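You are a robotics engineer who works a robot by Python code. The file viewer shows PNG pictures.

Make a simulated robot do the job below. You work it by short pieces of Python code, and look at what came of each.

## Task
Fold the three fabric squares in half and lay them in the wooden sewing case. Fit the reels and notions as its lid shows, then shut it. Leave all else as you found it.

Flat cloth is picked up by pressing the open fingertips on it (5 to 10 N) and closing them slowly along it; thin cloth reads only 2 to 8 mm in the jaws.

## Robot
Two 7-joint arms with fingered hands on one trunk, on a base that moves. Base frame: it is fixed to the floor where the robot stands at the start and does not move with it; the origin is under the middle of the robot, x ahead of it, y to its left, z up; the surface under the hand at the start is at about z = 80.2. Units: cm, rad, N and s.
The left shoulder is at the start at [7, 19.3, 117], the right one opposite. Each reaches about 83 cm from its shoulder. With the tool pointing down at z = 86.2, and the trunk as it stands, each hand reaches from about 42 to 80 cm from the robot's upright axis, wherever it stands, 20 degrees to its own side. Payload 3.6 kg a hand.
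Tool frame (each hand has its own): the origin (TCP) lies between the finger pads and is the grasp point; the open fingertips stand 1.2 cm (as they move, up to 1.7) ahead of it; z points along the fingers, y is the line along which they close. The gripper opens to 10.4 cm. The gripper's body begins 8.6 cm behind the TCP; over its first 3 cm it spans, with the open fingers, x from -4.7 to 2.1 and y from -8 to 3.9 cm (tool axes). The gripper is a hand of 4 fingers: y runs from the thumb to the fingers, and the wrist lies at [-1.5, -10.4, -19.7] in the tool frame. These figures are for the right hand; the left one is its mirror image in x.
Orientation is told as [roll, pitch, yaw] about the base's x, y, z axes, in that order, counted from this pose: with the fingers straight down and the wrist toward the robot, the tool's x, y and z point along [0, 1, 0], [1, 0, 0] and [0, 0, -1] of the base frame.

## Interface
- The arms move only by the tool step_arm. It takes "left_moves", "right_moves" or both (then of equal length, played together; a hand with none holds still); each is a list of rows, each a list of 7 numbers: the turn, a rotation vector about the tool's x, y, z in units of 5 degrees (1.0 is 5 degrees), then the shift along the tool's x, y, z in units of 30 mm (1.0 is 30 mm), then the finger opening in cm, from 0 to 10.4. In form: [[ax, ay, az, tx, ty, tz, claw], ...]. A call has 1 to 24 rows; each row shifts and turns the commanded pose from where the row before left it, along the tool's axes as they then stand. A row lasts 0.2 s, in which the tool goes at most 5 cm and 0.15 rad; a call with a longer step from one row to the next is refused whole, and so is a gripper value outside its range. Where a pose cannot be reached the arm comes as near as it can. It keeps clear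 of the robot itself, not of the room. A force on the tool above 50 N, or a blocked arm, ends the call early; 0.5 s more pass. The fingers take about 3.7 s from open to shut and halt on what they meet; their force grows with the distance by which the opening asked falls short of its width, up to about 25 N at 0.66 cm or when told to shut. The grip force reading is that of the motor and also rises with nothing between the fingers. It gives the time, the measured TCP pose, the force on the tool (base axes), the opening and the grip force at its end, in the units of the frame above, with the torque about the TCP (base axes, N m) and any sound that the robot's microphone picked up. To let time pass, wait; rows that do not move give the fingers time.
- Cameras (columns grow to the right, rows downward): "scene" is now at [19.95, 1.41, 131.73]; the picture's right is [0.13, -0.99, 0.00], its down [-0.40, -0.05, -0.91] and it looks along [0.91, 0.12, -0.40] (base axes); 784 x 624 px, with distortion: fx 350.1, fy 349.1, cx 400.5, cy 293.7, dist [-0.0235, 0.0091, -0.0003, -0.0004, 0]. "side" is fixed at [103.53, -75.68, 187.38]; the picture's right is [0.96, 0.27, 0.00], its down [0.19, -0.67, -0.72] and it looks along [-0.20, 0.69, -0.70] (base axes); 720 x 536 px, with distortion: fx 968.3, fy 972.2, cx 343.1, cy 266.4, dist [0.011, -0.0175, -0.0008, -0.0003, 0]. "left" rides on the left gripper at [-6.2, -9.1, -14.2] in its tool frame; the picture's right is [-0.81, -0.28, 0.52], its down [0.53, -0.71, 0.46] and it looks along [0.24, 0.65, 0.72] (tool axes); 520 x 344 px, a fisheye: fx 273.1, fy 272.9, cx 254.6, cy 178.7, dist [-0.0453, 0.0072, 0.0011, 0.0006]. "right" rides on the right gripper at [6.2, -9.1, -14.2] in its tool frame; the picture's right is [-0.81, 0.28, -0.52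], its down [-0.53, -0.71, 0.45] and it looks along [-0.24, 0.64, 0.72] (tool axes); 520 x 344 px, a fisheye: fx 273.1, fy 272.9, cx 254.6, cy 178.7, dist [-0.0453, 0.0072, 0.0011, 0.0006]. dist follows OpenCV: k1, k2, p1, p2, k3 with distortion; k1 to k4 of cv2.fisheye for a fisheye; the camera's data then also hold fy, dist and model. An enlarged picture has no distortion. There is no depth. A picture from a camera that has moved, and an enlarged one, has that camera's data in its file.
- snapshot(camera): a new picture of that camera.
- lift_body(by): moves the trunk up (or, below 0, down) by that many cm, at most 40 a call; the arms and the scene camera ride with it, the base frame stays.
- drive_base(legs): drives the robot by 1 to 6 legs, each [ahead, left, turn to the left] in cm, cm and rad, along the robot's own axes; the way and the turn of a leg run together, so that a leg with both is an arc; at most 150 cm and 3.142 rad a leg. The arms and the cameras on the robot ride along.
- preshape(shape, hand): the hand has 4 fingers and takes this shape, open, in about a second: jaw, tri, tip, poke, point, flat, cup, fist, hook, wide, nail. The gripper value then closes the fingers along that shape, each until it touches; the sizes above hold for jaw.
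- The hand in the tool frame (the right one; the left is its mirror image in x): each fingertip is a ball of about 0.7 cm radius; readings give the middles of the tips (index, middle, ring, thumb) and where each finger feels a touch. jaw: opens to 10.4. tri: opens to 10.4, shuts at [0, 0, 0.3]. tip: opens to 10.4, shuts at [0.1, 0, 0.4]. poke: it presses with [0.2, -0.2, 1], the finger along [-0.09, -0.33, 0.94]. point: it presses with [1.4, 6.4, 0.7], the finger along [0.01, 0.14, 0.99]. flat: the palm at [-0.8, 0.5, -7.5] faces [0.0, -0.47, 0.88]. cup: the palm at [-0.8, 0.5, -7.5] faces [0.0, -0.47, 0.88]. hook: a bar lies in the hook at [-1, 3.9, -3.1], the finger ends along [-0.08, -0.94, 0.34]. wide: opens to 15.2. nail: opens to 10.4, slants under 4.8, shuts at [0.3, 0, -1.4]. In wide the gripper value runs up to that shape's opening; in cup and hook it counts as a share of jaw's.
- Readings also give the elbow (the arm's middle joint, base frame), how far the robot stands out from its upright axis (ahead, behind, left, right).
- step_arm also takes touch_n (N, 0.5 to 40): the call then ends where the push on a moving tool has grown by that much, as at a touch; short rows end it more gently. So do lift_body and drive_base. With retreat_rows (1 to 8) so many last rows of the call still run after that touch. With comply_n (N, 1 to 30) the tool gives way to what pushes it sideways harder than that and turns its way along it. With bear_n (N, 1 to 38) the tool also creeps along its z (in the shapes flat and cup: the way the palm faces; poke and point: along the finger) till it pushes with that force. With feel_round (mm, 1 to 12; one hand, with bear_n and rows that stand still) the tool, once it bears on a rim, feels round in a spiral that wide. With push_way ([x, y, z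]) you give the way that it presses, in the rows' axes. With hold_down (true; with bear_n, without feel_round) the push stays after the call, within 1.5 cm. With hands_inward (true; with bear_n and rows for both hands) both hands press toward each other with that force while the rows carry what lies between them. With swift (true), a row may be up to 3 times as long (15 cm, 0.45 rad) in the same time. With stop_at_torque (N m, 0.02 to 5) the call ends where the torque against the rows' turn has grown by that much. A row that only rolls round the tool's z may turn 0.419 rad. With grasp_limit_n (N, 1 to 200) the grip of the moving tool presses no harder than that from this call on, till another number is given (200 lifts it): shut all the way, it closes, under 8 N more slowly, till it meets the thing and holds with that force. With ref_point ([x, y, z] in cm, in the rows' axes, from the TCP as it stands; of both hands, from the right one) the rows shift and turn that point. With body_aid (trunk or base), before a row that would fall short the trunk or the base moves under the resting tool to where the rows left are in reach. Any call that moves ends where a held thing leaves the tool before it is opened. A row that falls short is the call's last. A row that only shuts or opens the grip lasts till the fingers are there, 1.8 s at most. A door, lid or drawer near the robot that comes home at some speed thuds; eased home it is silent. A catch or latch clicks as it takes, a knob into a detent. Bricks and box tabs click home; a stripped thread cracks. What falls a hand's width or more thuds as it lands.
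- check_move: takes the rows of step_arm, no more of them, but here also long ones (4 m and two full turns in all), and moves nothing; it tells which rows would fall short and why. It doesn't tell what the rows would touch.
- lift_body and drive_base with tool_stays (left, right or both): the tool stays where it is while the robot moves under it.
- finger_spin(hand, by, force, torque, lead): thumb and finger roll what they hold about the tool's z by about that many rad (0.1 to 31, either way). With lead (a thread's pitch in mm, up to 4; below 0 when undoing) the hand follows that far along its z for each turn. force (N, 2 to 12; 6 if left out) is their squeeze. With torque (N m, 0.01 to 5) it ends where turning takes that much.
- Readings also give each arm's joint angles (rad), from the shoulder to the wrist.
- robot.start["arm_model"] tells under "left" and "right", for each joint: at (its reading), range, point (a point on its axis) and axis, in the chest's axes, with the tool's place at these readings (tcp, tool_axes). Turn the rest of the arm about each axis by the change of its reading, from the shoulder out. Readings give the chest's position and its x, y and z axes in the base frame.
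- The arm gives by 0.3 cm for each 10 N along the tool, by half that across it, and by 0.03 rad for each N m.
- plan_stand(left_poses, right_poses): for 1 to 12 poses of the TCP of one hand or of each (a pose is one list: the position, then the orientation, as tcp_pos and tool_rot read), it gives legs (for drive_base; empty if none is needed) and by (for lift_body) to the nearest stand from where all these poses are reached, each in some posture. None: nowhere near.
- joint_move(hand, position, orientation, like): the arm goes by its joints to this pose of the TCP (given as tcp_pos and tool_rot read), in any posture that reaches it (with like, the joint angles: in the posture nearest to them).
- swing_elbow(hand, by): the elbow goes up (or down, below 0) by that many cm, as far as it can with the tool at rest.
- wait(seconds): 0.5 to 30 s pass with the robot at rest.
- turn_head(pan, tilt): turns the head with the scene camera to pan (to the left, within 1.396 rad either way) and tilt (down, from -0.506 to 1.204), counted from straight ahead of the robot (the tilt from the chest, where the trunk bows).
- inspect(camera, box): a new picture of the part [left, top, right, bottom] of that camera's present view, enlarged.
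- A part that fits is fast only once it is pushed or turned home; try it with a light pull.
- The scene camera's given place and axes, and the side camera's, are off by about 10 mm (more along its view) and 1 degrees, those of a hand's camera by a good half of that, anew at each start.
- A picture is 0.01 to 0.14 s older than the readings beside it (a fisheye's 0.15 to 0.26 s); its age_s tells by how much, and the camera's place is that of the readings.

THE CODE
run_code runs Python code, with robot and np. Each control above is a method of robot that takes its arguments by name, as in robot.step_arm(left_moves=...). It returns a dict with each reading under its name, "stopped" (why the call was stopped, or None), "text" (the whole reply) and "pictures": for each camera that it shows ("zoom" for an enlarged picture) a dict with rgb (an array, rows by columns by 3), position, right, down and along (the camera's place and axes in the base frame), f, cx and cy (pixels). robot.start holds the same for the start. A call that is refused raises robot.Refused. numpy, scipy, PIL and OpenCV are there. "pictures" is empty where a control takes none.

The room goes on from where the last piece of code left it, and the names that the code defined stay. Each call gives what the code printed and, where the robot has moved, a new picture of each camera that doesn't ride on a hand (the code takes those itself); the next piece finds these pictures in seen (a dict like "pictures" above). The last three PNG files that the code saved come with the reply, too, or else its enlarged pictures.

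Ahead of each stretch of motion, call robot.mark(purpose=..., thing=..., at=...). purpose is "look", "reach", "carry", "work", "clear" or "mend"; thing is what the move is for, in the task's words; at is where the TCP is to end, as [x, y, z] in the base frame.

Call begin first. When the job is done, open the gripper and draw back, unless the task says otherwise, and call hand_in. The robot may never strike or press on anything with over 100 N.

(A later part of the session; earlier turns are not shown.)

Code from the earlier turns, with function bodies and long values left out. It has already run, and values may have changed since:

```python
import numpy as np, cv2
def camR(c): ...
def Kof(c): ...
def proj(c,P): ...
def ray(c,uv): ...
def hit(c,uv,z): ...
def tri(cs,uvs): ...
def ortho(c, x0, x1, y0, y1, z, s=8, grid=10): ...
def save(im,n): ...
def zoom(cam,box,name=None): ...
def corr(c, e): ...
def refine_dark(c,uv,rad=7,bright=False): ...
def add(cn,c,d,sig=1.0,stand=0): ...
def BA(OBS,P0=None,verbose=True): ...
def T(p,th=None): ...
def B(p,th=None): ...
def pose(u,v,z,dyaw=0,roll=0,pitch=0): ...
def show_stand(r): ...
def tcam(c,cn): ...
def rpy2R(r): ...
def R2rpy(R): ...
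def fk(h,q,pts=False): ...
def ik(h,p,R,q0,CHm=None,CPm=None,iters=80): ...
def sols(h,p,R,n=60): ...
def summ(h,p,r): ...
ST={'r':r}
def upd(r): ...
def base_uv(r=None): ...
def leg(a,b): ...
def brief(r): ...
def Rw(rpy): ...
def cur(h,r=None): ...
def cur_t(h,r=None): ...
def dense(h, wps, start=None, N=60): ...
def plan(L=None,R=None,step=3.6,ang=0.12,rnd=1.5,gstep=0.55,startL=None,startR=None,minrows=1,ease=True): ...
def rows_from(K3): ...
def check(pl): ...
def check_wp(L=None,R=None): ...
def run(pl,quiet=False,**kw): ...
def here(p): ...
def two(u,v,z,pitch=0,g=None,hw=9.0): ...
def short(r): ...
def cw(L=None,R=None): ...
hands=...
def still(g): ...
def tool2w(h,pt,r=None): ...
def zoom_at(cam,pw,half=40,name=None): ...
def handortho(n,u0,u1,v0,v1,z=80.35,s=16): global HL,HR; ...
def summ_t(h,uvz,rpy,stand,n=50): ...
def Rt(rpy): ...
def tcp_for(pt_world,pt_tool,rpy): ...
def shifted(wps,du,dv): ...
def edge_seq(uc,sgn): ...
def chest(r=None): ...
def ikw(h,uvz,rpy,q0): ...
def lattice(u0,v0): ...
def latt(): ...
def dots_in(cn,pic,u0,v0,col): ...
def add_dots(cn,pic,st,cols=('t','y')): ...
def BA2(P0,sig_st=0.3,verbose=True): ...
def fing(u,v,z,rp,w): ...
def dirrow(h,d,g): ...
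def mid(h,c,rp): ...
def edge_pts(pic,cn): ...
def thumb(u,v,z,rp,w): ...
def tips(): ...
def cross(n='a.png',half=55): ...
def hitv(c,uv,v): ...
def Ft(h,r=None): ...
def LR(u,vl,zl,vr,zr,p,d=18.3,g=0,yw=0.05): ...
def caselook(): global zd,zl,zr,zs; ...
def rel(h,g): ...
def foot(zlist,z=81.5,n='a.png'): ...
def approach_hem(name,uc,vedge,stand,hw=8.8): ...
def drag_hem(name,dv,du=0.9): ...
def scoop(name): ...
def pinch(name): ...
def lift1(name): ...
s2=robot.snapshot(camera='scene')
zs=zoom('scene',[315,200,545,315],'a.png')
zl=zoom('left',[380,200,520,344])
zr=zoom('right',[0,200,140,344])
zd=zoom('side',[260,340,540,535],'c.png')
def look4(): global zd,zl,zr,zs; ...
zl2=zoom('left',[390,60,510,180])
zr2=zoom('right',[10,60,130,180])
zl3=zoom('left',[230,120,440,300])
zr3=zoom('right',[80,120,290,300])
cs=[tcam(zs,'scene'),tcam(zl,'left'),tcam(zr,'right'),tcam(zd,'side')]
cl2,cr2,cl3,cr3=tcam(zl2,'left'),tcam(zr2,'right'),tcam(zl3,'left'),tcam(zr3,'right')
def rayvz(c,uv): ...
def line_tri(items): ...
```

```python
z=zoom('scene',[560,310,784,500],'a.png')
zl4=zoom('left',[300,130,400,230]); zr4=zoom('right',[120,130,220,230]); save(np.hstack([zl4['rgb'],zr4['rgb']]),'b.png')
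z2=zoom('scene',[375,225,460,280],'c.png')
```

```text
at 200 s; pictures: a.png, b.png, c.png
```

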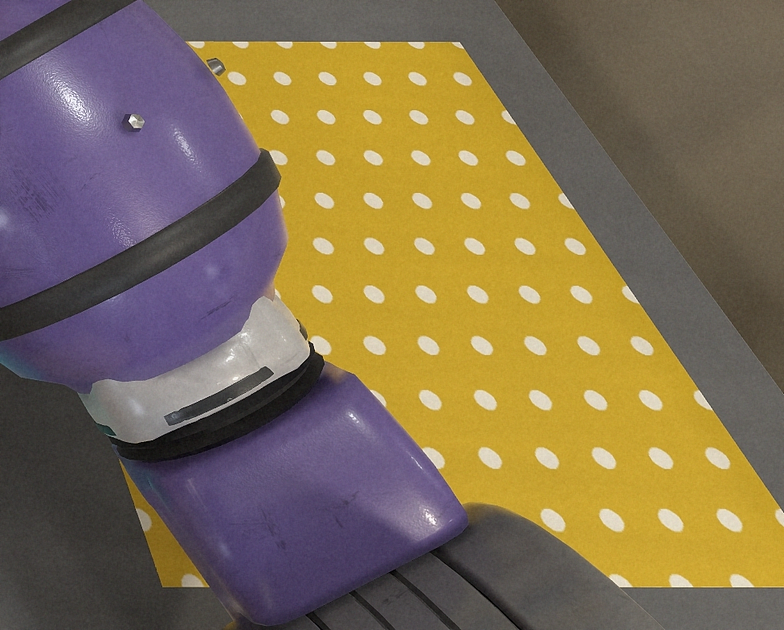

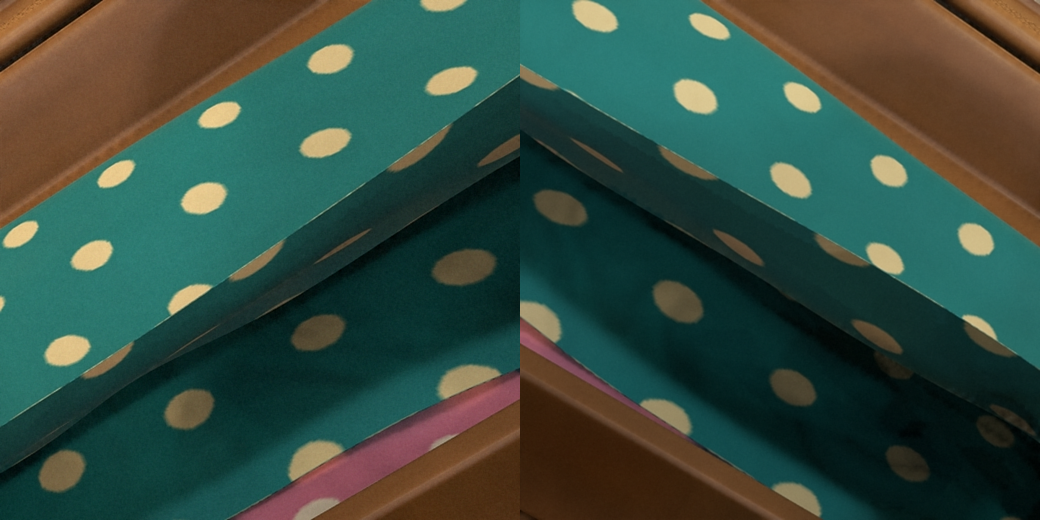

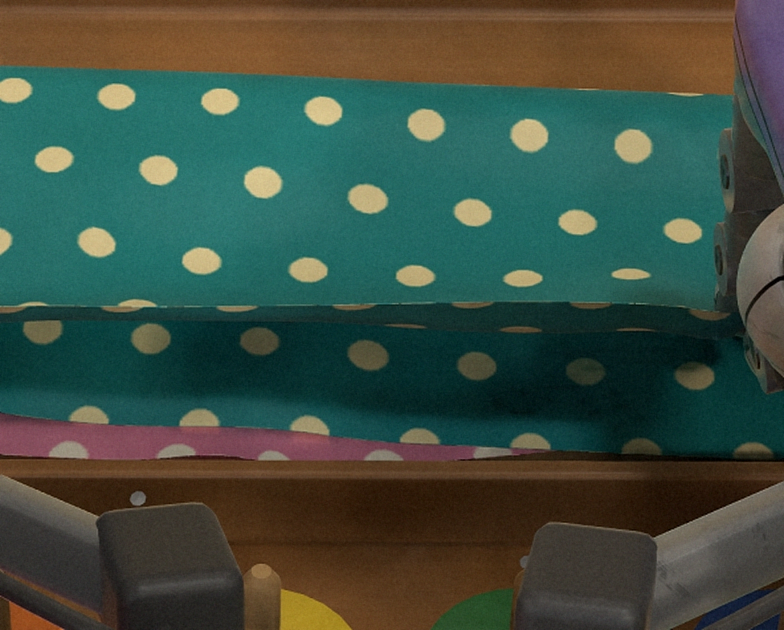

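```python
c4l,c4r,c2=tcam(zl4,'left'),tcam(zr4,'right'),tcam(z2,'scene')
import itertools
def match(S,Lp,Rp,tol=0.12):
    for a in S:
        for b_ in Lp:
            for c_ in Rp:
                p,e=tri([c2,c4l,c4r],[a,b_,(c_[0]-520,c_[1])])
                if max(e)<tol: print('  ',a,b_,c_,np.round(p,2),e)
print('row1'); match([(290,322),(403,326),(520,329),(635,329)],[(345,245),(500,150),(195,342)],[(595,155),(738,247),(877,335),(1010,415)],0.25)
print('hem'); match([(135,306),(236,307),(355,305),(475,303),(590,303)],[(108,358),(257,258),(420,147)],[(535,75),(688,160),(843,248),(992,333)],0.25)
print('top'); match([(97,242),(201,261),(308,270),(415,276),(522,278),(54,160),(158,170),(263,182),(368,198),(472,212),(577,222),(116,97),(219,101),(323,110),(426,125),(529,135),(633,146)],[(67,350),(190,298),(92,255),(204,198),(325,143),(451,81),(116,173),(219,115),(331,59)],[(595,16),(695,96),(790,180),(884,257),(980,327),(710,26),(802,97),(888,171),(976,239)],0.13)
print('low'); match([(42,330),(151,338),(259,341),(368,355),(476,366),(586,371),(694,376)],[(62,471),(189,409),(318,332),(463,267)],[(560,206),(678,301),(793,386),(908,463)],0.2)
```

```text
row1
   (290, 322) (345, 245) (595, 155) [87.9  19.32 84.09] [0.16, 0.12, 0.1]
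   (403, 326) (500, 150) (738, 247) [90.15 19.3  84.06] [0.13, 0.09, 0.08]
hem
   (236, 307) (257, 258) (535, 75) [86.83 19.01 84.8 ] [0.13, 0.11, 0.08]
   (355, 305) (420, 147) (688, 160) [89.12 18.65 85.16] [0.15, 0.12, 0.09]
top
   (415, 276) (451, 81) (790, 180) [90.24 19.75 85.07] [0.08, 0.06, 0.06]
   (158, 170) (92, 255) (595, 16) [85.1  25.66 82.75] [0.09, 0.09, 0.1]
   (263, 182) (204, 198) (695, 96) [87.37 25.46 82.58] [0.11, 0.1, 0.1]
   (368, 198) (325, 143) (790, 180) [89.64 25.32 82.26] [0.12, 0.11, 0.1]
   (219, 101) (116, 173) (710, 26) [86.42 27.86 82.89] [0.08, 0.1, 0.09]
   (323, 110) (219, 115) (802, 97) [88.7  27.69 82.78] [0.09, 0.11, 0.09]
   (426, 125) (331, 59) (888, 171) [90.97 27.42 82.59] [0.11, 0.11, 0.08]
low
   (259, 341) (318, 332) (560, 206) [87.29 21.32 81.73] [0.15, 0.11, 0.1]
   (368, 355) (463, 267) (678, 301) [89.58 21.24 81.42] [0.15, 0.1, 0.09]
at 200 s; pictures: none, as the robot has not moved
```

```python
def rel2(h,g,dv,dz=0,end=None):
    p,rp=cur_t(h); p=p+[0,dv,dz]; y=Rt(rp)[:,1]
    return [(p,None,0),(p+y*g/2,None,g),(p+y*g/2+[0,-2.2,1.2],None,g+0.8),(p+[0,-5,6],None,g+2),(p+[0,-9,12],(0,-0.6,rp[2]),g+4)]
L=rel2('left',2.2,0.6,-0.4); R=rel2('right',2.2,1.2,-0.4)
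robot.mark(purpose='clear',thing='teal fabric square',at=list(B(L[-1][0])))
run(plan(L,R,step=1.4,rnd=0.3,gstep=0.45)); look4()
```

```text
t=204.4 stopped=None base=[ 85.819 -46.886   1.579]
 l uvz=[80.08 11.38 96.41] rpy=[ 0.    -0.593 -0.054] F=[ 1.  -0.9 -1. ] w=6.03 gf=0.1 elbow=[ 58. -23.  92.] q=[ 1.01  0.34 -0.69  2.08 -0.19 -1.3   0.75]
 r uvz=[97.28 11.39 96.45] rpy=[ 0.005 -0.595  0.044] F=[ 0.4  0.2 -0.3] w=6.09 gf=0.0 elbow=[115. -26.  91.] q=[ 0.88  0.38 -0.46  2.15 -0.09 -1.22  0.6 ]
left joints allow a turn about the tool's z of: [4.538, -1.222] | right joints allow a turn about the tool's z of: [1.047, -4.887] | chest position: [72.17, -62.75, 118.01]
at 204 s; pictures: scene, side, a.png, b.png, c.png
```

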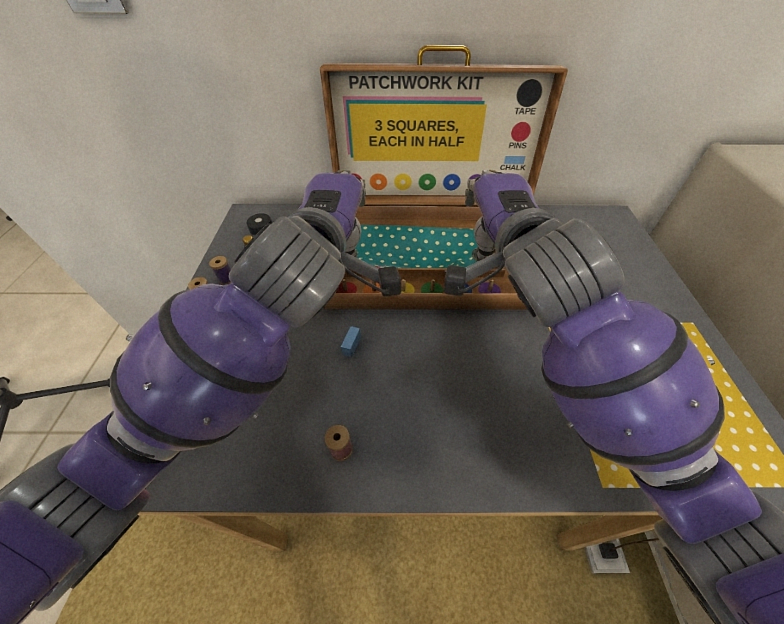

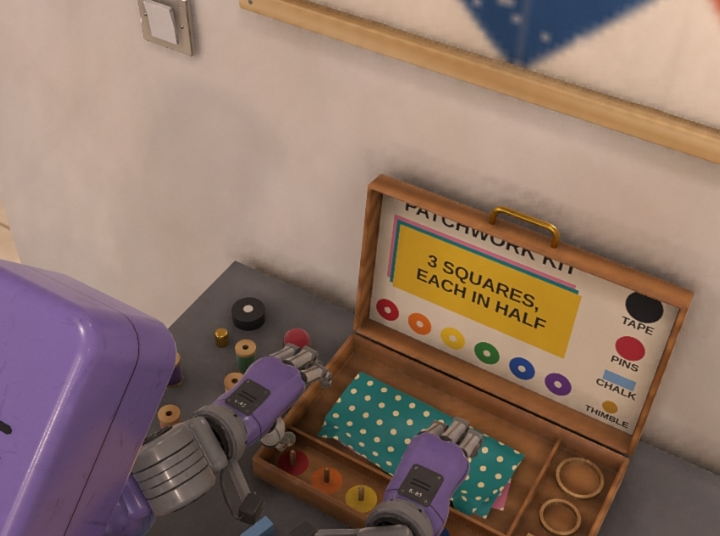

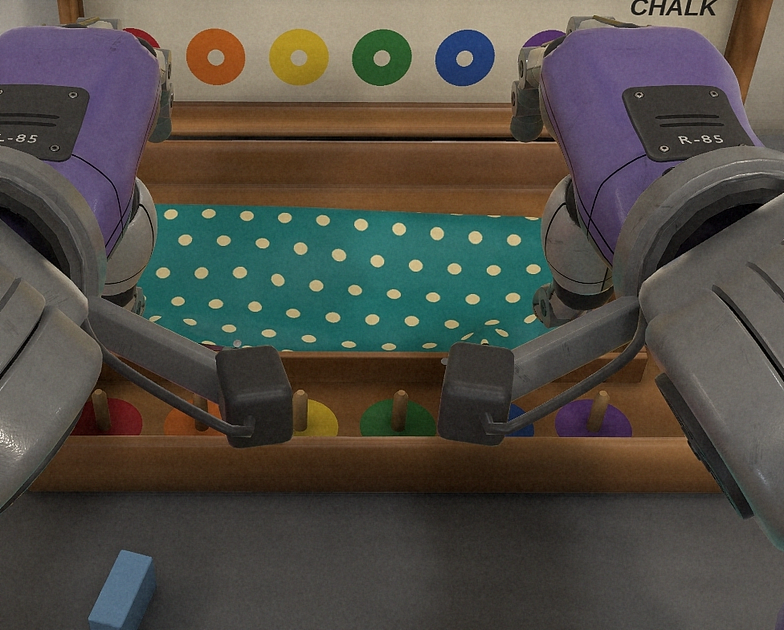

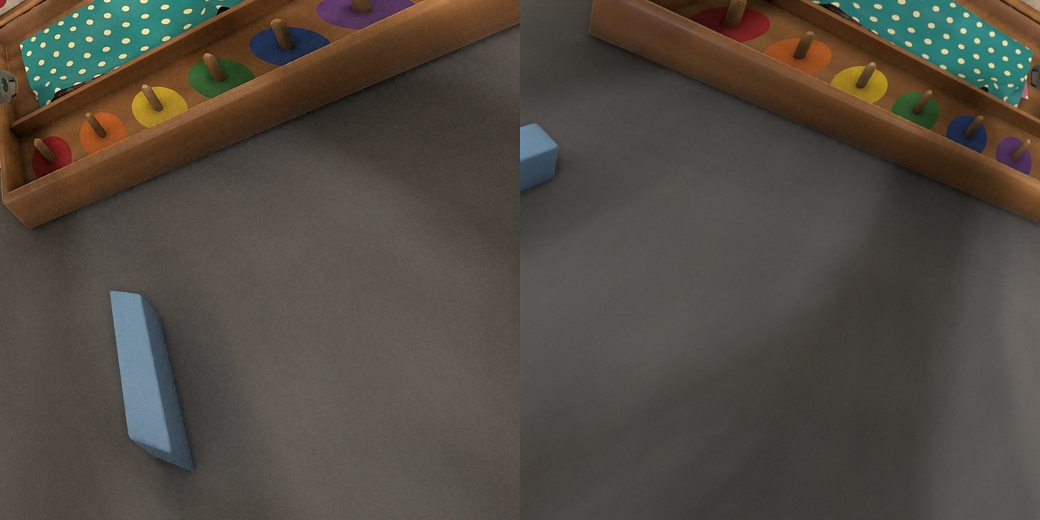

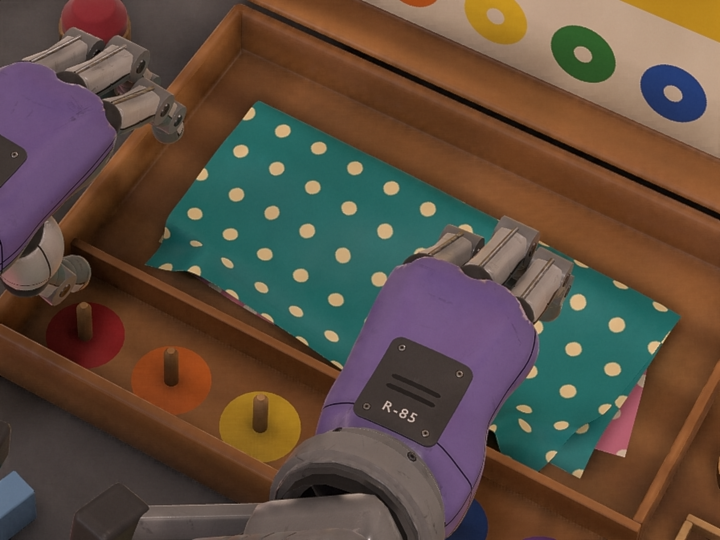

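```python
S0=robot.start['pictures']['scene']; save(S0['rgb'],'a.png')
S1=robot.snapshot(camera='scene')['pictures']['scene']; S2=s2['pictures']['scene']
print(tri([tcam(S1,'scene'),tcam(S2,'scene')],[(713,143),(628,97)]))
c=tcam(S2,'scene'); print(hit(c,[(590,350),(620,450),(660,540),(700,620)],0))
hands('b.png')
print([l for l in ST['r']['text'].split('\n') if 'stands' in l])
```

```text
(array([150.35154756,  41.38118336,  95.01352414]), [0.06, 0.06])
[[ 1.74791396e+02  2.65348470e+01  0.00000000e+00]
 [ 1.70884474e+02 -1.45565546e+01  1.42108547e-14]
 [ 1.72354097e+02 -4.07718660e+01  1.42108547e-14]
 [ 1.74374496e+02 -5.83954356e+01  0.00000000e+00]]
['stands out: [63.0, 26.0, 35.0, 37.0]']
at 204 s; pictures: a.png, b.png
```

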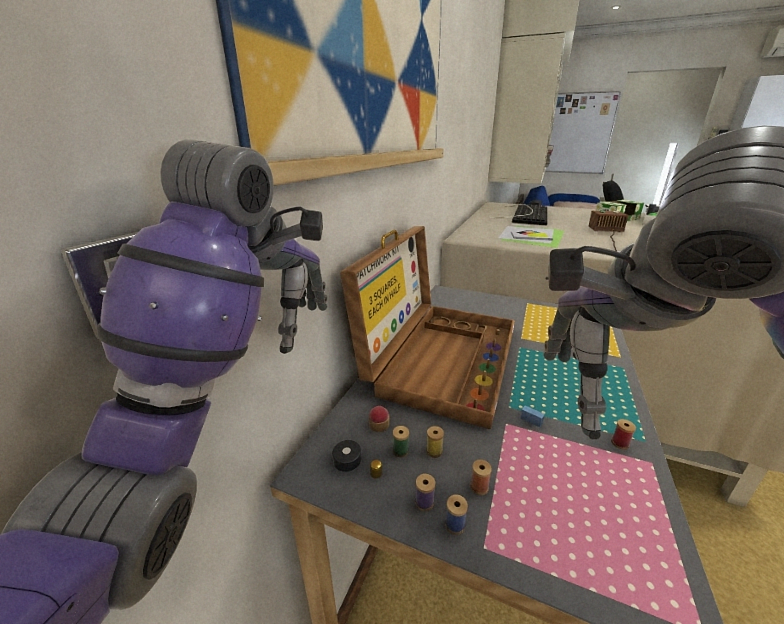

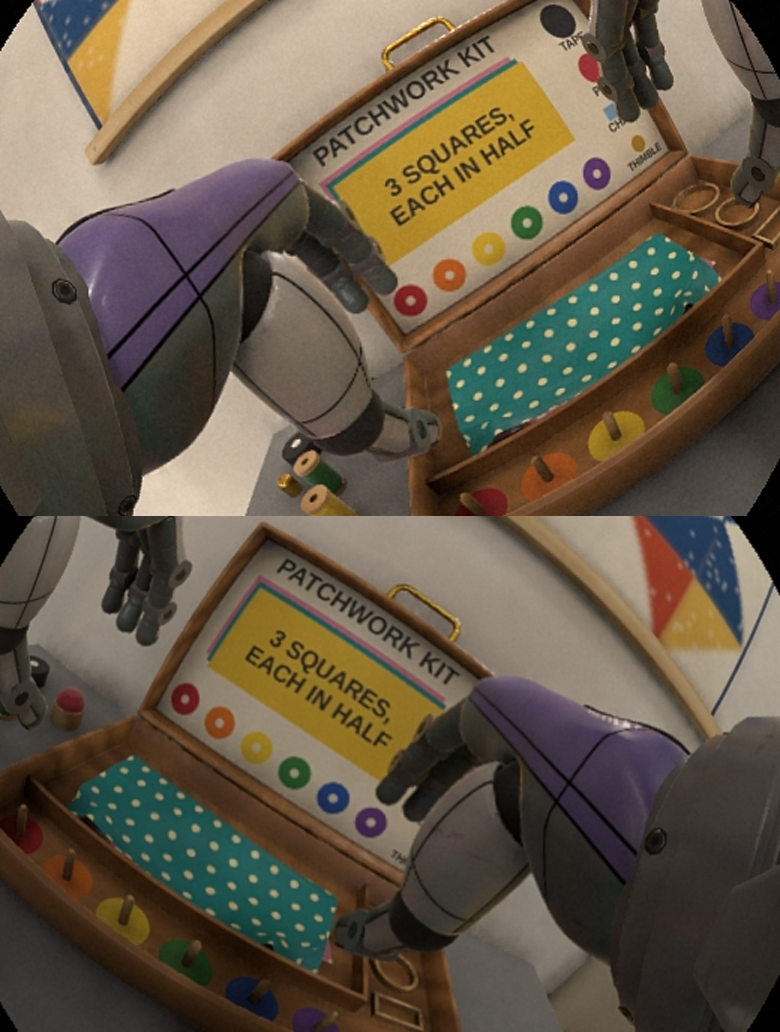

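```python
c=tcam(S2,'scene'); c0=tcam(S0,'scene'); c1=tcam(S1,'scene')
print('top edge',hit(c,[(628,97),(700,150),(784,210)],95)); print('top edge0',hit(c0,[(445,243),(545,258)],95))
def hitu(c,uv,u):
    d=ray(c,uv); t=(u-c['position'][0])/d[:,0]; return c['position']+d*t[:,None]
print(hitu(c,[(590,350),(620,450),(660,540),(700,620)],150)); print(hitu(c0,[(660,440),(720,458),(784,475)],150))
print(ST['r']['text'])
```

```text
top edge [[150.25778743  41.25668581  95.        ]
 [152.65783126  13.64358816  95.        ]
 [154.77540304  -6.40586242  95.        ]]
top edge0 [[147.64281836  39.7935566   95.        ]
 [143.09176835   3.40954231  95.        ]]
[[150.           2.49545528  38.63915145]
 [150.         -24.80997211  34.18190539]
 [150.         -44.16249386  35.91000767]
 [150.         -56.72447733  38.18391594]]
[[150.         -49.90480675  25.59829109]
 [150.         -69.28191121  24.29480771]
 [150.         -87.53556357  24.07642618]]
time_s: 204.4
left_tcp_pos: [80.3, -9.73, 96.41]
left_tool_rot: [0.0, -0.593, 1.255]
left_wrist_force: [0.7, -1.1, -1.0]
left_ft_torque: [0.2, 0.06, 0.16]
left_grip_width: 6.03
left_grip_force: 0.1
left_shape: jaw
left_fingertips: [[-0.65, 3.75, 0.34], [1.09, 3.71, 0.46], [2.79, 3.91, 0.0], [-0.08, -3.9, 0.24]]
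left_joint angles: [1.009, 0.342, -0.689, 2.084, -0.19, -1.295, 0.754]
left_elbow: [49.8, -37.6, 92.2]
right_tcp_pos: [96.91, -14.18, 96.45]
right_tool_rot: [0.005, -0.595, 1.353]
right_wrist_force: [0.4, 0.1, -0.3]
right_ft_torque: [0.03, 0.02, 0.05]
right_grip_width: 6.09
right_grip_force: 0.0
right_shape: jaw
right_fingertips: [[0.65, 3.76, 0.38], [-1.08, 3.81, 0.47], [-2.79, 3.79, -0.01], [0.07, -3.9, 0.34]]
right_joint angles: [0.876, 0.379, -0.464, 2.147, -0.093, -1.22, 0.599]
right_elbow: [104.7, -55.4, 90.8]
left joints allow a turn about the tool's z of: [4.538, -1.222]
right joints allow a turn about the tool's z of: [1.047, -4.887]
trunk travel left (down, up): [-40.4, 13.2]
robot x, y, heading: [70.76, -67.5, 1.317]
stands out: [63.0, 26.0, 35.0, 37.0]
chest position: [72.17, -62.75, 118.01]
chest axes: [[0.223, 0.8549, -0.4684], [-0.9676, 0.2524, 0.0], [0.1182, 0.4532, 0.8835]]
head pan, tilt: [0.0, 0.85]
at 204 s; pictures: none, as the robot has not moved
```

```python
b=base_uv()
for su,sv in[(103,-71.3),(106,-71.3),(103,-69)]:
    sh=np.array([b[0]-su,b[1]-sv,0]); W={}
    for h,s in(('left',-1),('right',1)):
        rp=(0,-0.8,s*0.06); a=fing(123.7+s*8.8,-15.8,81.7,rp,10); rq=(0,-1.0,s*0.05); u=123.7+s*8.8+0.9
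        W[h]=[(a+[0,-3,8]+sh,rp,10),(a+sh,rp,10),(a+sh+[0.9,-5,-0.8],rp,10),(thumb(u,-24.3,75.6,rq,7.2)+sh,rq,7.2),(thumb(u,-22.2,80.1,rq,0)+sh,rq,0),(np.array([u,-22.3,93])+sh,rq,0),(np.array([u,-19,102])+sh,(0,-0.85,s*.05),0),(np.array([u,-18.5,108])+sh,(0,-0.75,s*.05),0),(np.array([u-18,-19.5,110])+sh,(0,-0.7,s*.05),0)]
    print(su,sv); cw(W['left'],W['right'])
    for h in W:
        q=np.array(ST['r'][h+'_joint angles']); out=[]
        for w in W[h]:
            q,e1,e2,el=ikw(h,w[0],w[1],q); out.append((np.round(T(el)-sh).tolist(),round(e1,1)))
        print(h,out)
# yellow's edges
cy=tcam(S2,'scene'); print(hit(cy,[(486,229.5),(602,230),(656,323),(509,323.5)],80.5))
```

```text
103 -71.3
    every row is in reach
left [([86.0, -57.0, 87.0], np.float64(0.0)), ([87.0, -55.0, 87.0], np.float64(0.0)), ([87.0, -58.0, 87.0], np.float64(0.0)), ([88.0, -56.0, 87.0], np.float64(0.0)), ([87.0, -56.0, 87.0], np.float64(0.0)), ([88.0, -56.0, 87.0], np.float64(0.0)), ([93.0, -52.0, 90.0], np.float64(0.0)), ([97.0, -49.0, 93.0], np.float64(0.0)), ([89.0, -48.0, 91.0], np.float64(0.0))]
right [([141.0, -73.0, 93.0], np.float64(0.0)), ([137.0, -70.0, 90.0], np.float64(0.0)), ([136.0, -74.0, 91.0], np.float64(0.0)), ([131.0, -72.0, 88.0], np.float64(0.0)), ([132.0, -72.0, 88.0], np.float64(0.0)), ([140.0, -73.0, 92.0], np.float64(0.0)), ([150.0, -66.0, 102.0], np.float64(0.0)), ([153.0, -62.0, 110.0], np.float64(0.0)), ([141.0, -45.0, 101.0], np.float64(0.2))]
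106 -71.3
    every row is in reach
left [([87.0, -57.0, 87.0], np.float64(0.0)), ([87.0, -56.0, 87.0], np.float64(0.0)), ([87.0, -59.0, 86.0], np.float64(0.0)), ([88.0, -57.0, 87.0], np.float64(0.0)), ([88.0, -57.0, 87.0], np.float64(0.0)), ([89.0, -57.0, 87.0], np.float64(0.0)), ([94.0, -52.0, 89.0], np.float64(0.0)), ([98.0, -49.0, 92.0], np.float64(0.0)), ([90.0, -48.0, 91.0], np.float64(0.0))]
right [([143.0, -72.0, 92.0], np.float64(0.0)), ([138.0, -70.0, 89.0], np.float64(0.0)), ([137.0, -75.0, 90.0], np.float64(0.0)), ([132.0, -72.0, 87.0], np.float64(0.0)), ([132.0, -72.0, 88.0], np.float64(0.0)), ([141.0, -73.0, 91.0], np.float64(0.0)), ([152.0, -64.0, 100.0], np.float64(0.0)), ([155.0, -60.0, 107.0], np.float64(0.0)), ([141.0, -43.0, 101.0], np.float64(0.0))]
103 -69
    right hand would fall short: row 9 (row 9: joint 4 at its end (1 is at the shoulder); short by 13.4 cm and 0.035 rad; the last pose is in reach with the trunk moved by 5.0 cm; with body_aid the robot looks for a place from which the rows are in reach)
left [([86.0, -56.0, 87.0], np.float64(0.0)), ([86.0, -54.0, 87.0], np.float64(0.0)), ([86.0, -57.0, 86.0], np.float64(0.0)), ([87.0, -55.0, 87.0], np.float64(0.0)), ([87.0, -55.0, 87.0], np.float64(0.0)), ([87.0, -55.0, 87.0], np.float64(0.0)), ([93.0, -51.0, 89.0], np.float64(0.0)), ([97.0, -48.0, 93.0], np.float64(0.0)), ([90.0, -46.0, 91.0], np.float64(0.0))]
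right [([141.0, -73.0, 94.0], np.float64(0.0)), ([136.0, -70.0, 90.0], np.float64(0.0)), ([135.0, -74.0, 91.0], np.float64(0.0)), ([130.0, -72.0, 88.0], np.float64(0.0)), ([131.0, -72.0, 89.0], np.float64(0.0)), ([139.0, -73.0, 93.0], np.float64(0.0)), ([150.0, -66.0, 102.0], np.float64(0.0)), ([153.0, -62.0, 110.0], np.float64(0.0)), ([143.0, -43.0, 131.0], np.float64(2.2))]
[[111.50152691   6.43107631  80.5       ]
 [136.58154209   6.51363129  80.5       ]
 [136.32071978 -18.26266466  80.5       ]
 [111.32452403 -18.37614344  80.5       ]]
at 204 s; pictures: scene, side
```

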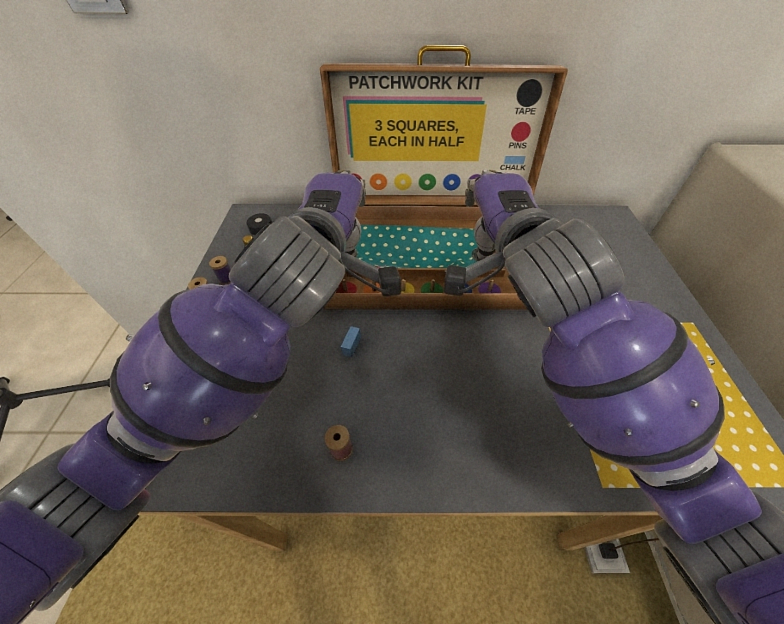

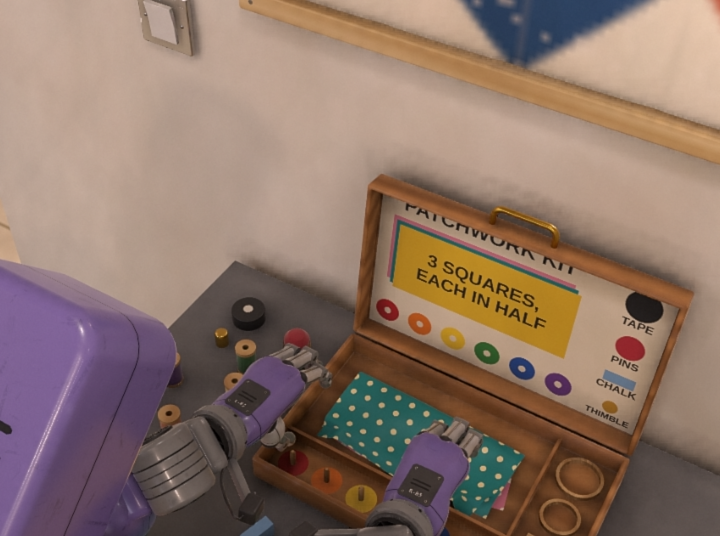

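```python
r=approach_hem('yellow fabric square',123.8,-18.3,(101.0,-71.3)); tips(); print([l for l in ST['r']['text'].split('\n') if 'stands' in l]); handortho('a.png',108,140,-25,-5)
```

```text
every row is in reach
thumb [[95.9, -15.6, 94.0], [96.6, -16.3, 93.6], [98.1, -17.6, 92.8], [99.9, -19.2, 91.8], [101.7, -20.8, 90.8], [103.5, -22.4, 89.7], [105.3, -24.0, 88.7], [107.2, -25.6, 87.7], [108.9, -27.0, 86.5], [110.4, -27.2, 84.5], [111.9, -27.3, 82.4], [113.4, -27.4, 80.3], [114.3, -26.9, 78.2], [114.4, -25.5, 76.1], [114.5, -24.4, 74.4], [114.5, -23.9, 73.5]]
ring [[93.5, -9.2, 98.6], [94.2, -9.7, 98.4], [95.7, -10.8, 97.8], [97.5, -12.1, 97.2], [99.4, -13.5, 96.6], [101.2, -14.9, 95.9], [103.0, -16.3, 95.3], [104.8, -17.7, 94.7], [106.6, -18.9, 93.9], [108.1, -19.1, 92.2], [109.6, -19.2, 90.4], [111.0, -19.3, 88.7], [112.0, -18.9, 86.7], [112.1, -17.5, 84.6], [112.2, -16.4, 82.9], [112.2, -15.8, 82.1]]
t=210.8 stopped=None base=[100.806 -71.175   1.565]
 l uvz=[114.74 -19.94  77.84] rpy=[-0.002 -0.799 -0.056] F=[ 0.7 -1.4 -1. ] w=9.74 gf=0.1 elbow=[ 86. -53.  88.] q=[ 0.82 -0.03 -1.2   1.38 -1.16 -1.12  1.55]
 r uvz=[132.83 -19.94  77.91] rpy=[-0.005 -0.798  0.068] F=[ 0.2 -0.1  0. ] w=9.63 gf=0.1 elbow=[136. -70.  90.] q=[ 0.19  0.52  0.03  1.76 -0.22 -0.    0.72]
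left joints allow a turn about the tool's z of: [2.269, -0.698] | right joints allow a turn about the tool's z of: [0.698, -4.363] | chest position: [80.85, -89.92, 118.03]
left [[115.51, -15.89, 81.62], [113.88, -15.6, 81.69], [112.15, -15.75, 81.86], [114.56, -23.86, 73.59]]
right [[131.99, -15.82, 81.57], [133.66, -15.59, 81.73], [135.42, -15.77, 81.94], [133.15, -23.88, 73.62]]
['stands out: [57.0, 26.0, 26.0, 44.0]']
at 211 s; pictures: scene, side, a.png
```

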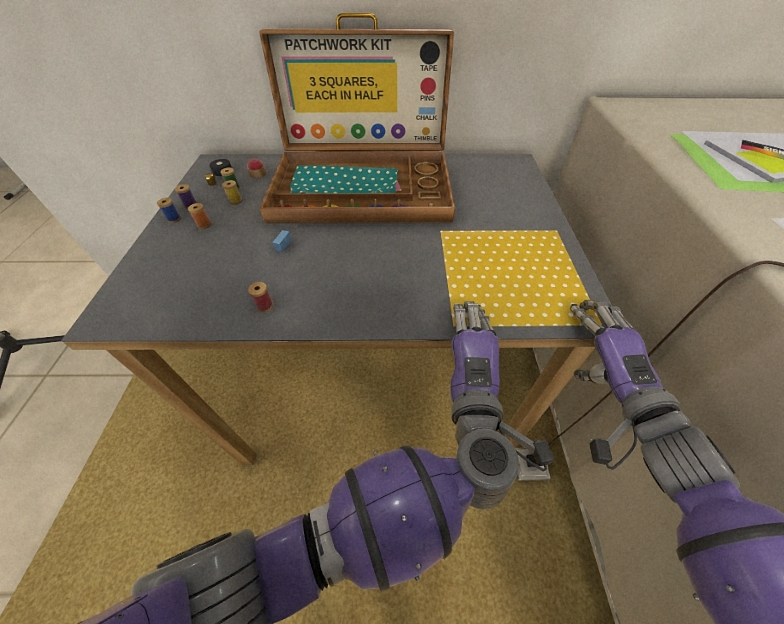

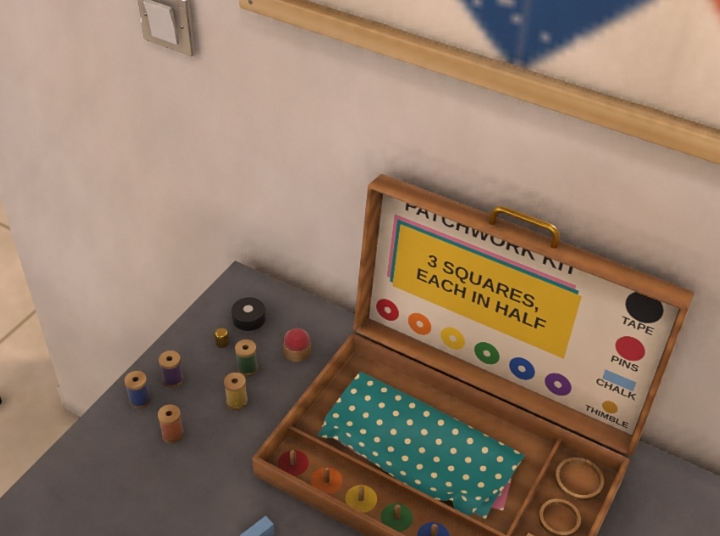

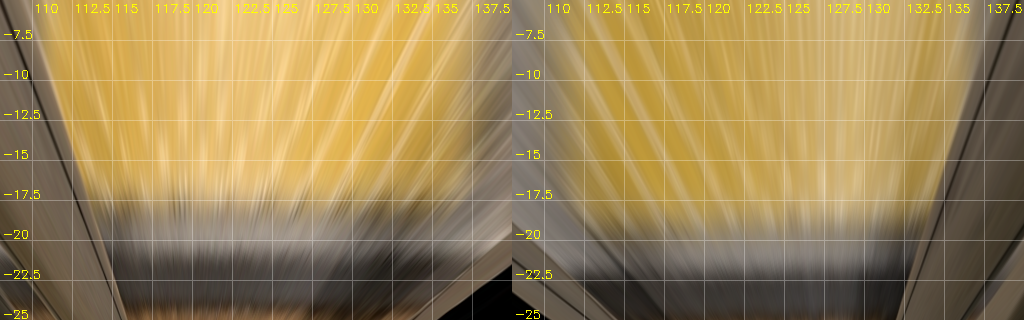

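```python
S3=seen['scene']; c3=tcam(S3,'scene')
print('socket',hit(c3,[(533,465)],2),hit(tcam(S2,'scene'),[(560,463)],2)); print('cable top',hit(c3,[(745,263)],95))
r=drag_hem('yellow fabric square',-5.05,0.0); print([l for l in ST['r']['text'].split('\n') if 'stands' in l])
z=zoom('scene',[425,215,665,400],'a.png'); hands('b.png')
```

```text
socket [[147.62136972 -19.50709069   2.        ]] [[147.47862201 -19.2275365    2.        ]]
cable top [[149.76491628 -18.44268153  95.        ]]
t=214.2 stopped=None base=[100.806 -71.175   1.565]
 l uvz=[114.94 -24.86  77.23] rpy=[-0.003 -0.81  -0.054] F=[0.8 2.6 5.6] w=9.66 gf=0.0 elbow=[ 85. -56.  87.] q=[ 0.71 -0.01 -1.25  1.46 -1.25 -1.18  1.56]
 r uvz=[132.64 -25.05  76.99] rpy=[-0.005 -0.801  0.068] F=[0.7 1.4 2.6] w=9.66 gf=0.2 elbow=[135. -74.  91.] q=[ 0.02  0.46  0.11  1.84 -0.24  0.07  0.69]
left_touch: [[-0.57, 4.98, 0.82], -, -, -] | left joints allow a turn about the tool's z of: [4.712, -0.873] | right joints allow a turn about the tool's z of: [0.698, -4.189] | chest position: [80.82, -89.94, 118.03]
left [[115.71, -20.87, 80.83], [114.08, -20.64, 80.98], [112.34, -20.71, 81.29], [114.77, -28.73, 72.94]]
right [[131.77, -20.89, 80.91], [133.47, -20.71, 80.82], [135.24, -20.9, 81.04], [132.96, -28.98, 72.69]]
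['stands out: [52.0, 26.0, 26.0, 43.0]']
at 215 s; pictures: scene, side, a.png, b.png
```

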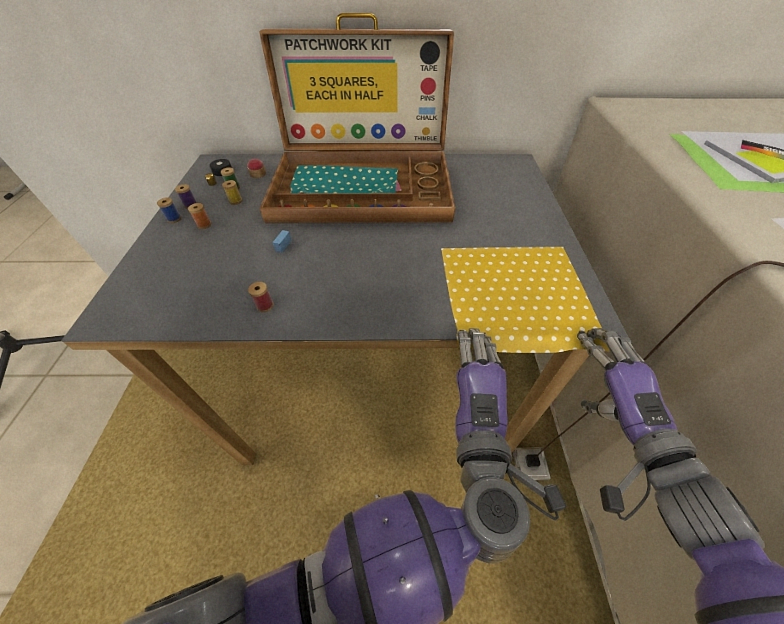

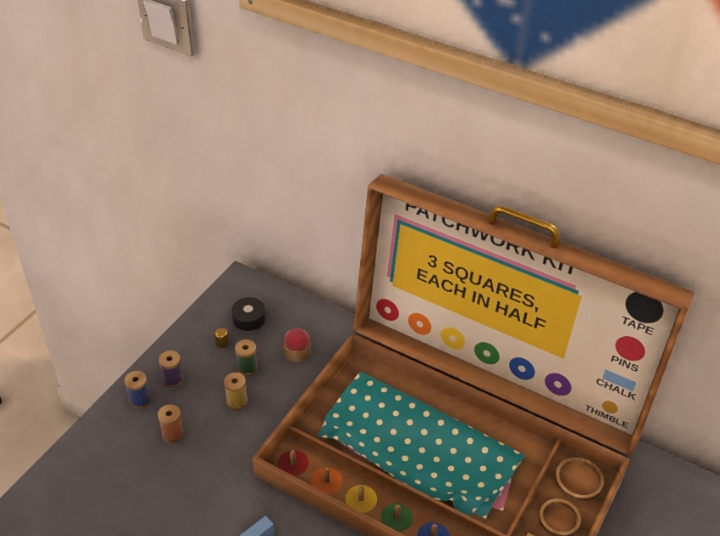

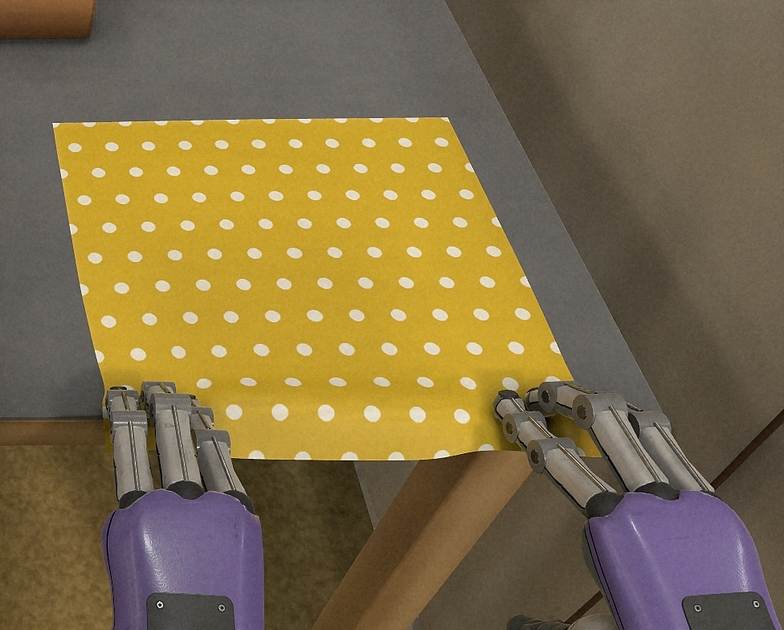

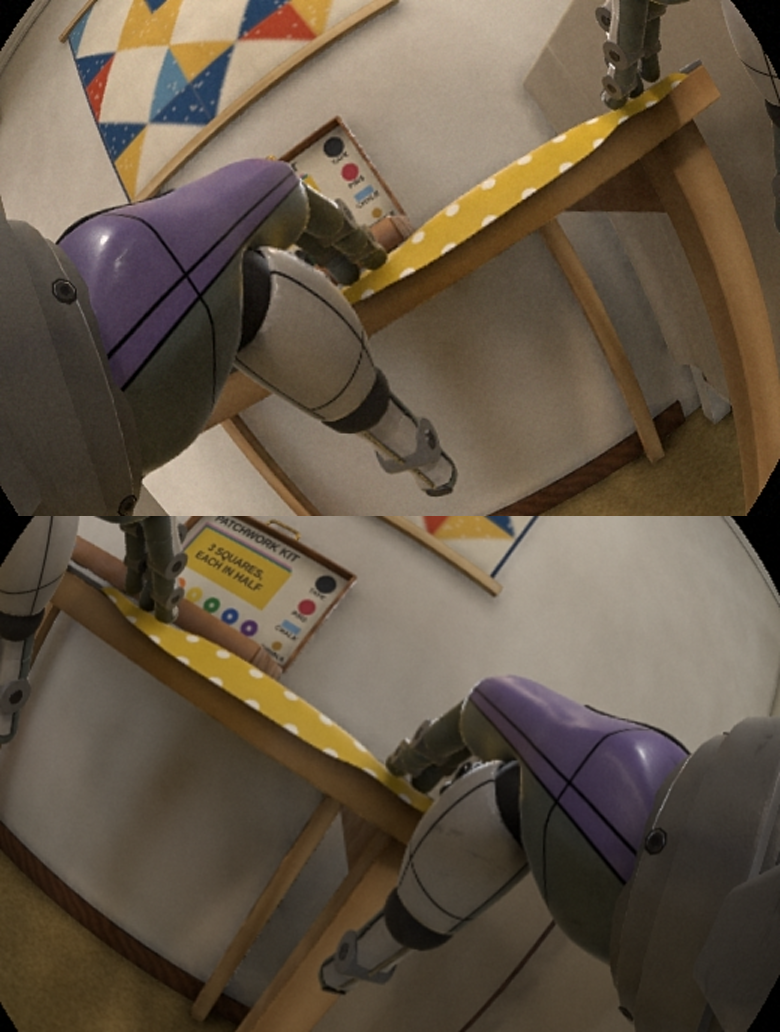

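```python
print(hit(tcam(z,'scene'),[(105,455),(240,458),(430,460),(490,451),(602,457),(53,123),(448,117)],80.4))
r=scoop('yellow fabric square'); print([l for l in ST['r']['text'].split('\n') if 'stands' in l]); cross('a.png'); z=zoom('scene',[425,260,665,400],'b.png')
```

```text
[[111.59460225 -23.1490794   80.4       ]
 [118.12948928 -23.34339568  80.4       ]
 [127.33659612 -23.49183735  80.4       ]
 [130.42762369 -22.99637492  80.4       ]
 [135.77650865 -23.35649449  80.4       ]
 [111.09899988   0.95945996  80.4       ]
 [136.10242284   1.49767511  80.4       ]]
finger [[-20.6, 81.1], [-20.6, 81.5], [-20.6, 82.2], [-20.5, 82.5], [-20.3, 82.5], [-20.1, 82.6], [-19.8, 82.6], [-19.6, 82.7], [-19.4, 82.7], [-19.1, 82.7], [-18.9, 82.7], [-18.6, 82.7], [-18.5, 82.8], [-18.7, 83.6], [-18.9, 84.2], [-19.0, 84.5]]
thumb [[-28.6, 72.8], [-28.6, 73.2], [-28.6, 73.9], [-28.0, 74.3], [-27.3, 74.6], [-26.6, 74.8], [-25.9, 75.1], [-25.2, 75.4], [-24.5, 75.7], [-23.9, 76.0], [-23.3, 76.3], [-22.7, 76.6], [-22.2, 77.2], [-22.2, 78.3], [-22.2, 79.2], [-22.3, 79.6]]
    every row is in reach
t=218.1 stopped=None base=[100.806 -71.175   1.565]
 l uvz=[114.95 -20.99  81.88] rpy=[ 0.003 -0.986 -0.059] F=[ 0.7 -1.9 -1.7] w=4.23 gf=0.1 elbow=[ 85. -53.  88.] q=[ 0.82 -0.01 -1.27  1.42 -1.34 -1.2   1.63]
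 r uvz=[132.48 -20.85  82.19] rpy=[ 0.012 -0.997  0.04 ] F=[-0.1 -0.  -0.3] w=4.35 gf=0.0 elbow=[132. -71.  89.] q=[ 0.14  0.37  0.15  1.81 -0.24  0.18  0.65]
left joints allow a turn about the tool's z of: [3.142, -0.873] | right joints allow a turn about the tool's z of: [0.524, -4.014] | chest position: [80.85, -89.91, 117.98]
left [[115.6, -19.15, 84.03], [113.95, -19.04, 84.02], [112.39, -19.31, 84.12], [114.84, -22.33, 79.3]]
right [[131.79, -19.04, 84.31], [133.58, -18.87, 84.42], [135.25, -19.12, 84.72], [132.46, -22.21, 79.58]]
['stands out: [53.0, 26.0, 26.0, 42.0]']
at 218 s; pictures: scene, side, a.png, b.png
```

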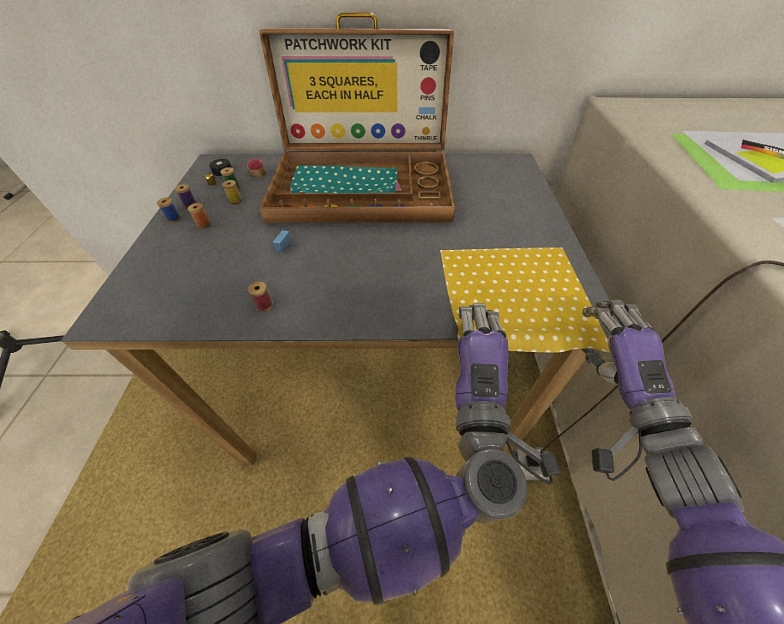

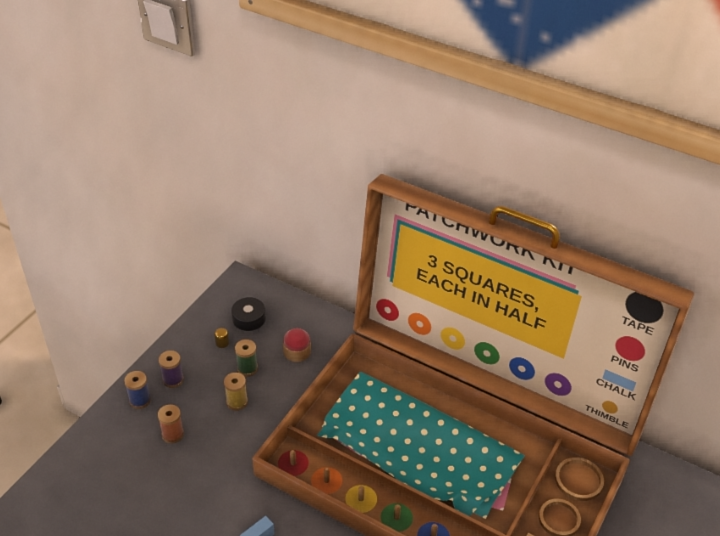

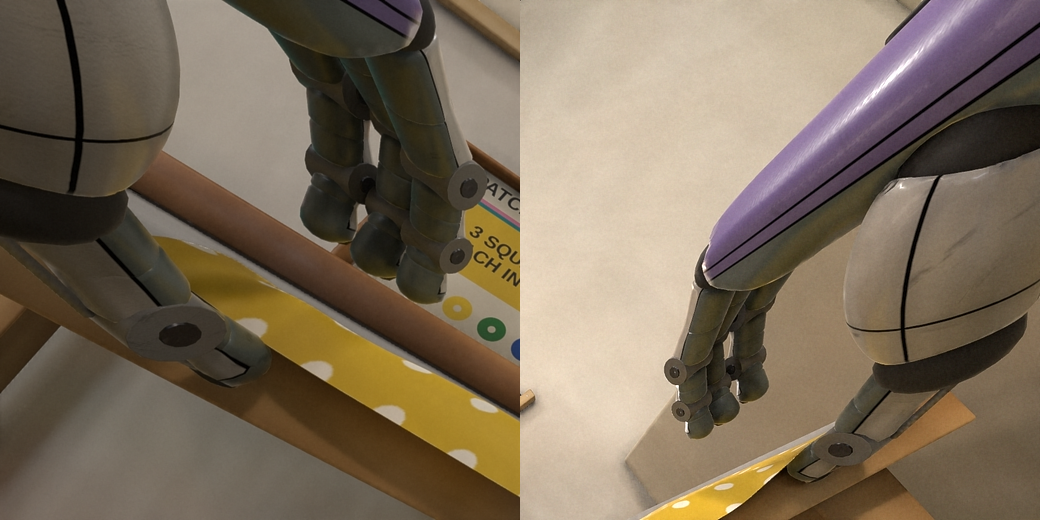

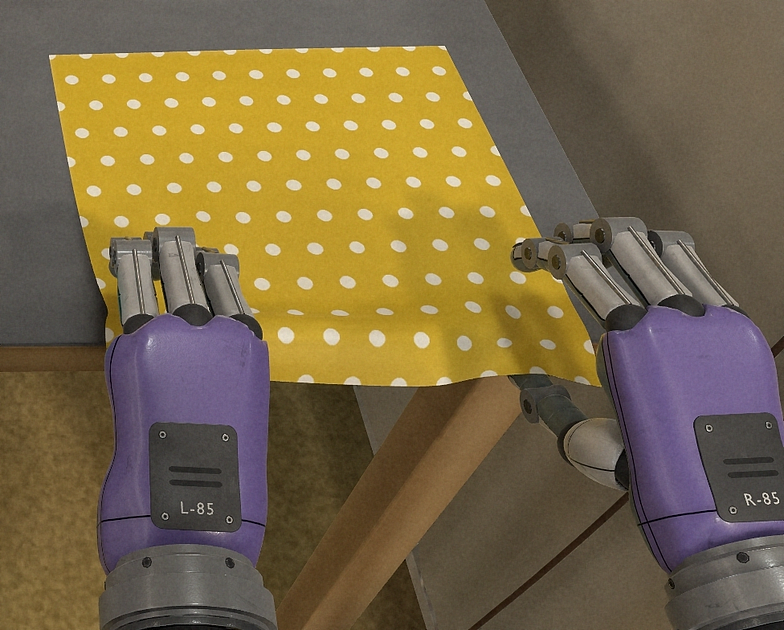

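```python
r=pinch('yellow fabric square')
if not r['stopped']:
    r=lift1('yellow fabric square')
print([l for l in ST['r']['text'].split('\n') if 'stands' in l]); cross('a.png'); z=zoom('scene',[425,230,665,400],'b.png')
```

```text
t=220.9 stopped=None base=[100.806 -71.175   1.565]
 l uvz=[114.94 -22.09  80.99] rpy=[ 0.004 -1.007 -0.051] F=[ 1.  -2.8  0. ] w=0.00 gf=4.9 elbow=[ 86. -54.  88.] q=[ 0.8  -0.02 -1.3   1.39 -1.39 -1.23  1.68]
 r uvz=[132.45 -22.04  80.99] rpy=[-0.003 -0.997  0.054] F=[-0.1  0.1  0.9] w=0.00 gf=4.4 elbow=[132. -72.  89.] q=[ 0.11  0.35  0.17  1.79 -0.25  0.23  0.63]
left joints allow a turn about the tool's z of: [3.316, -0.873] | right joints allow a turn about the tool's z of: [0.524, -4.014] | chest position: [80.84, -89.94, 117.98]
left [[115.65, -21.48, 81.04], [113.95, -21.51, 80.83], [112.25, -21.95, 80.96], [114.93, -22.19, 80.13]]
right [[131.77, -21.64, 81.03], [133.49, -21.44, 80.86], [135.19, -21.93, 80.95], [132.47, -22.22, 80.0]]
t=223.1 stopped=None base=[100.806 -71.175   1.565]
 l uvz=[115.08 -23.    86.96] rpy=[ 0.003 -1.005 -0.051] F=[ 0.9 -1.9 -1.5] w=0.00 gf=10.3 elbow=[ 85. -54.  88.] q=[ 0.8   0.   -1.27  1.61 -1.31 -1.25  1.46]
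 r uvz=[132.29 -23.05  86.91] rpy=[-0.005 -0.998  0.047] F=[-0.1  0.2 -0.2] w=0.00 gf=10.4 elbow=[134. -74.  90.] q=[ 0.04  0.42  0.2   2.02 -0.21  0.05  0.67]
left joints allow a turn about the tool's z of: [3.491, -0.873] | right joints allow a turn about the tool's z of: [0.524, -4.014] | chest position: [80.85, -89.93, 118.05]
['stands out: [50.0, 26.0, 26.0, 42.0]']
at 223 s; pictures: scene, side, a.png, b.png
```

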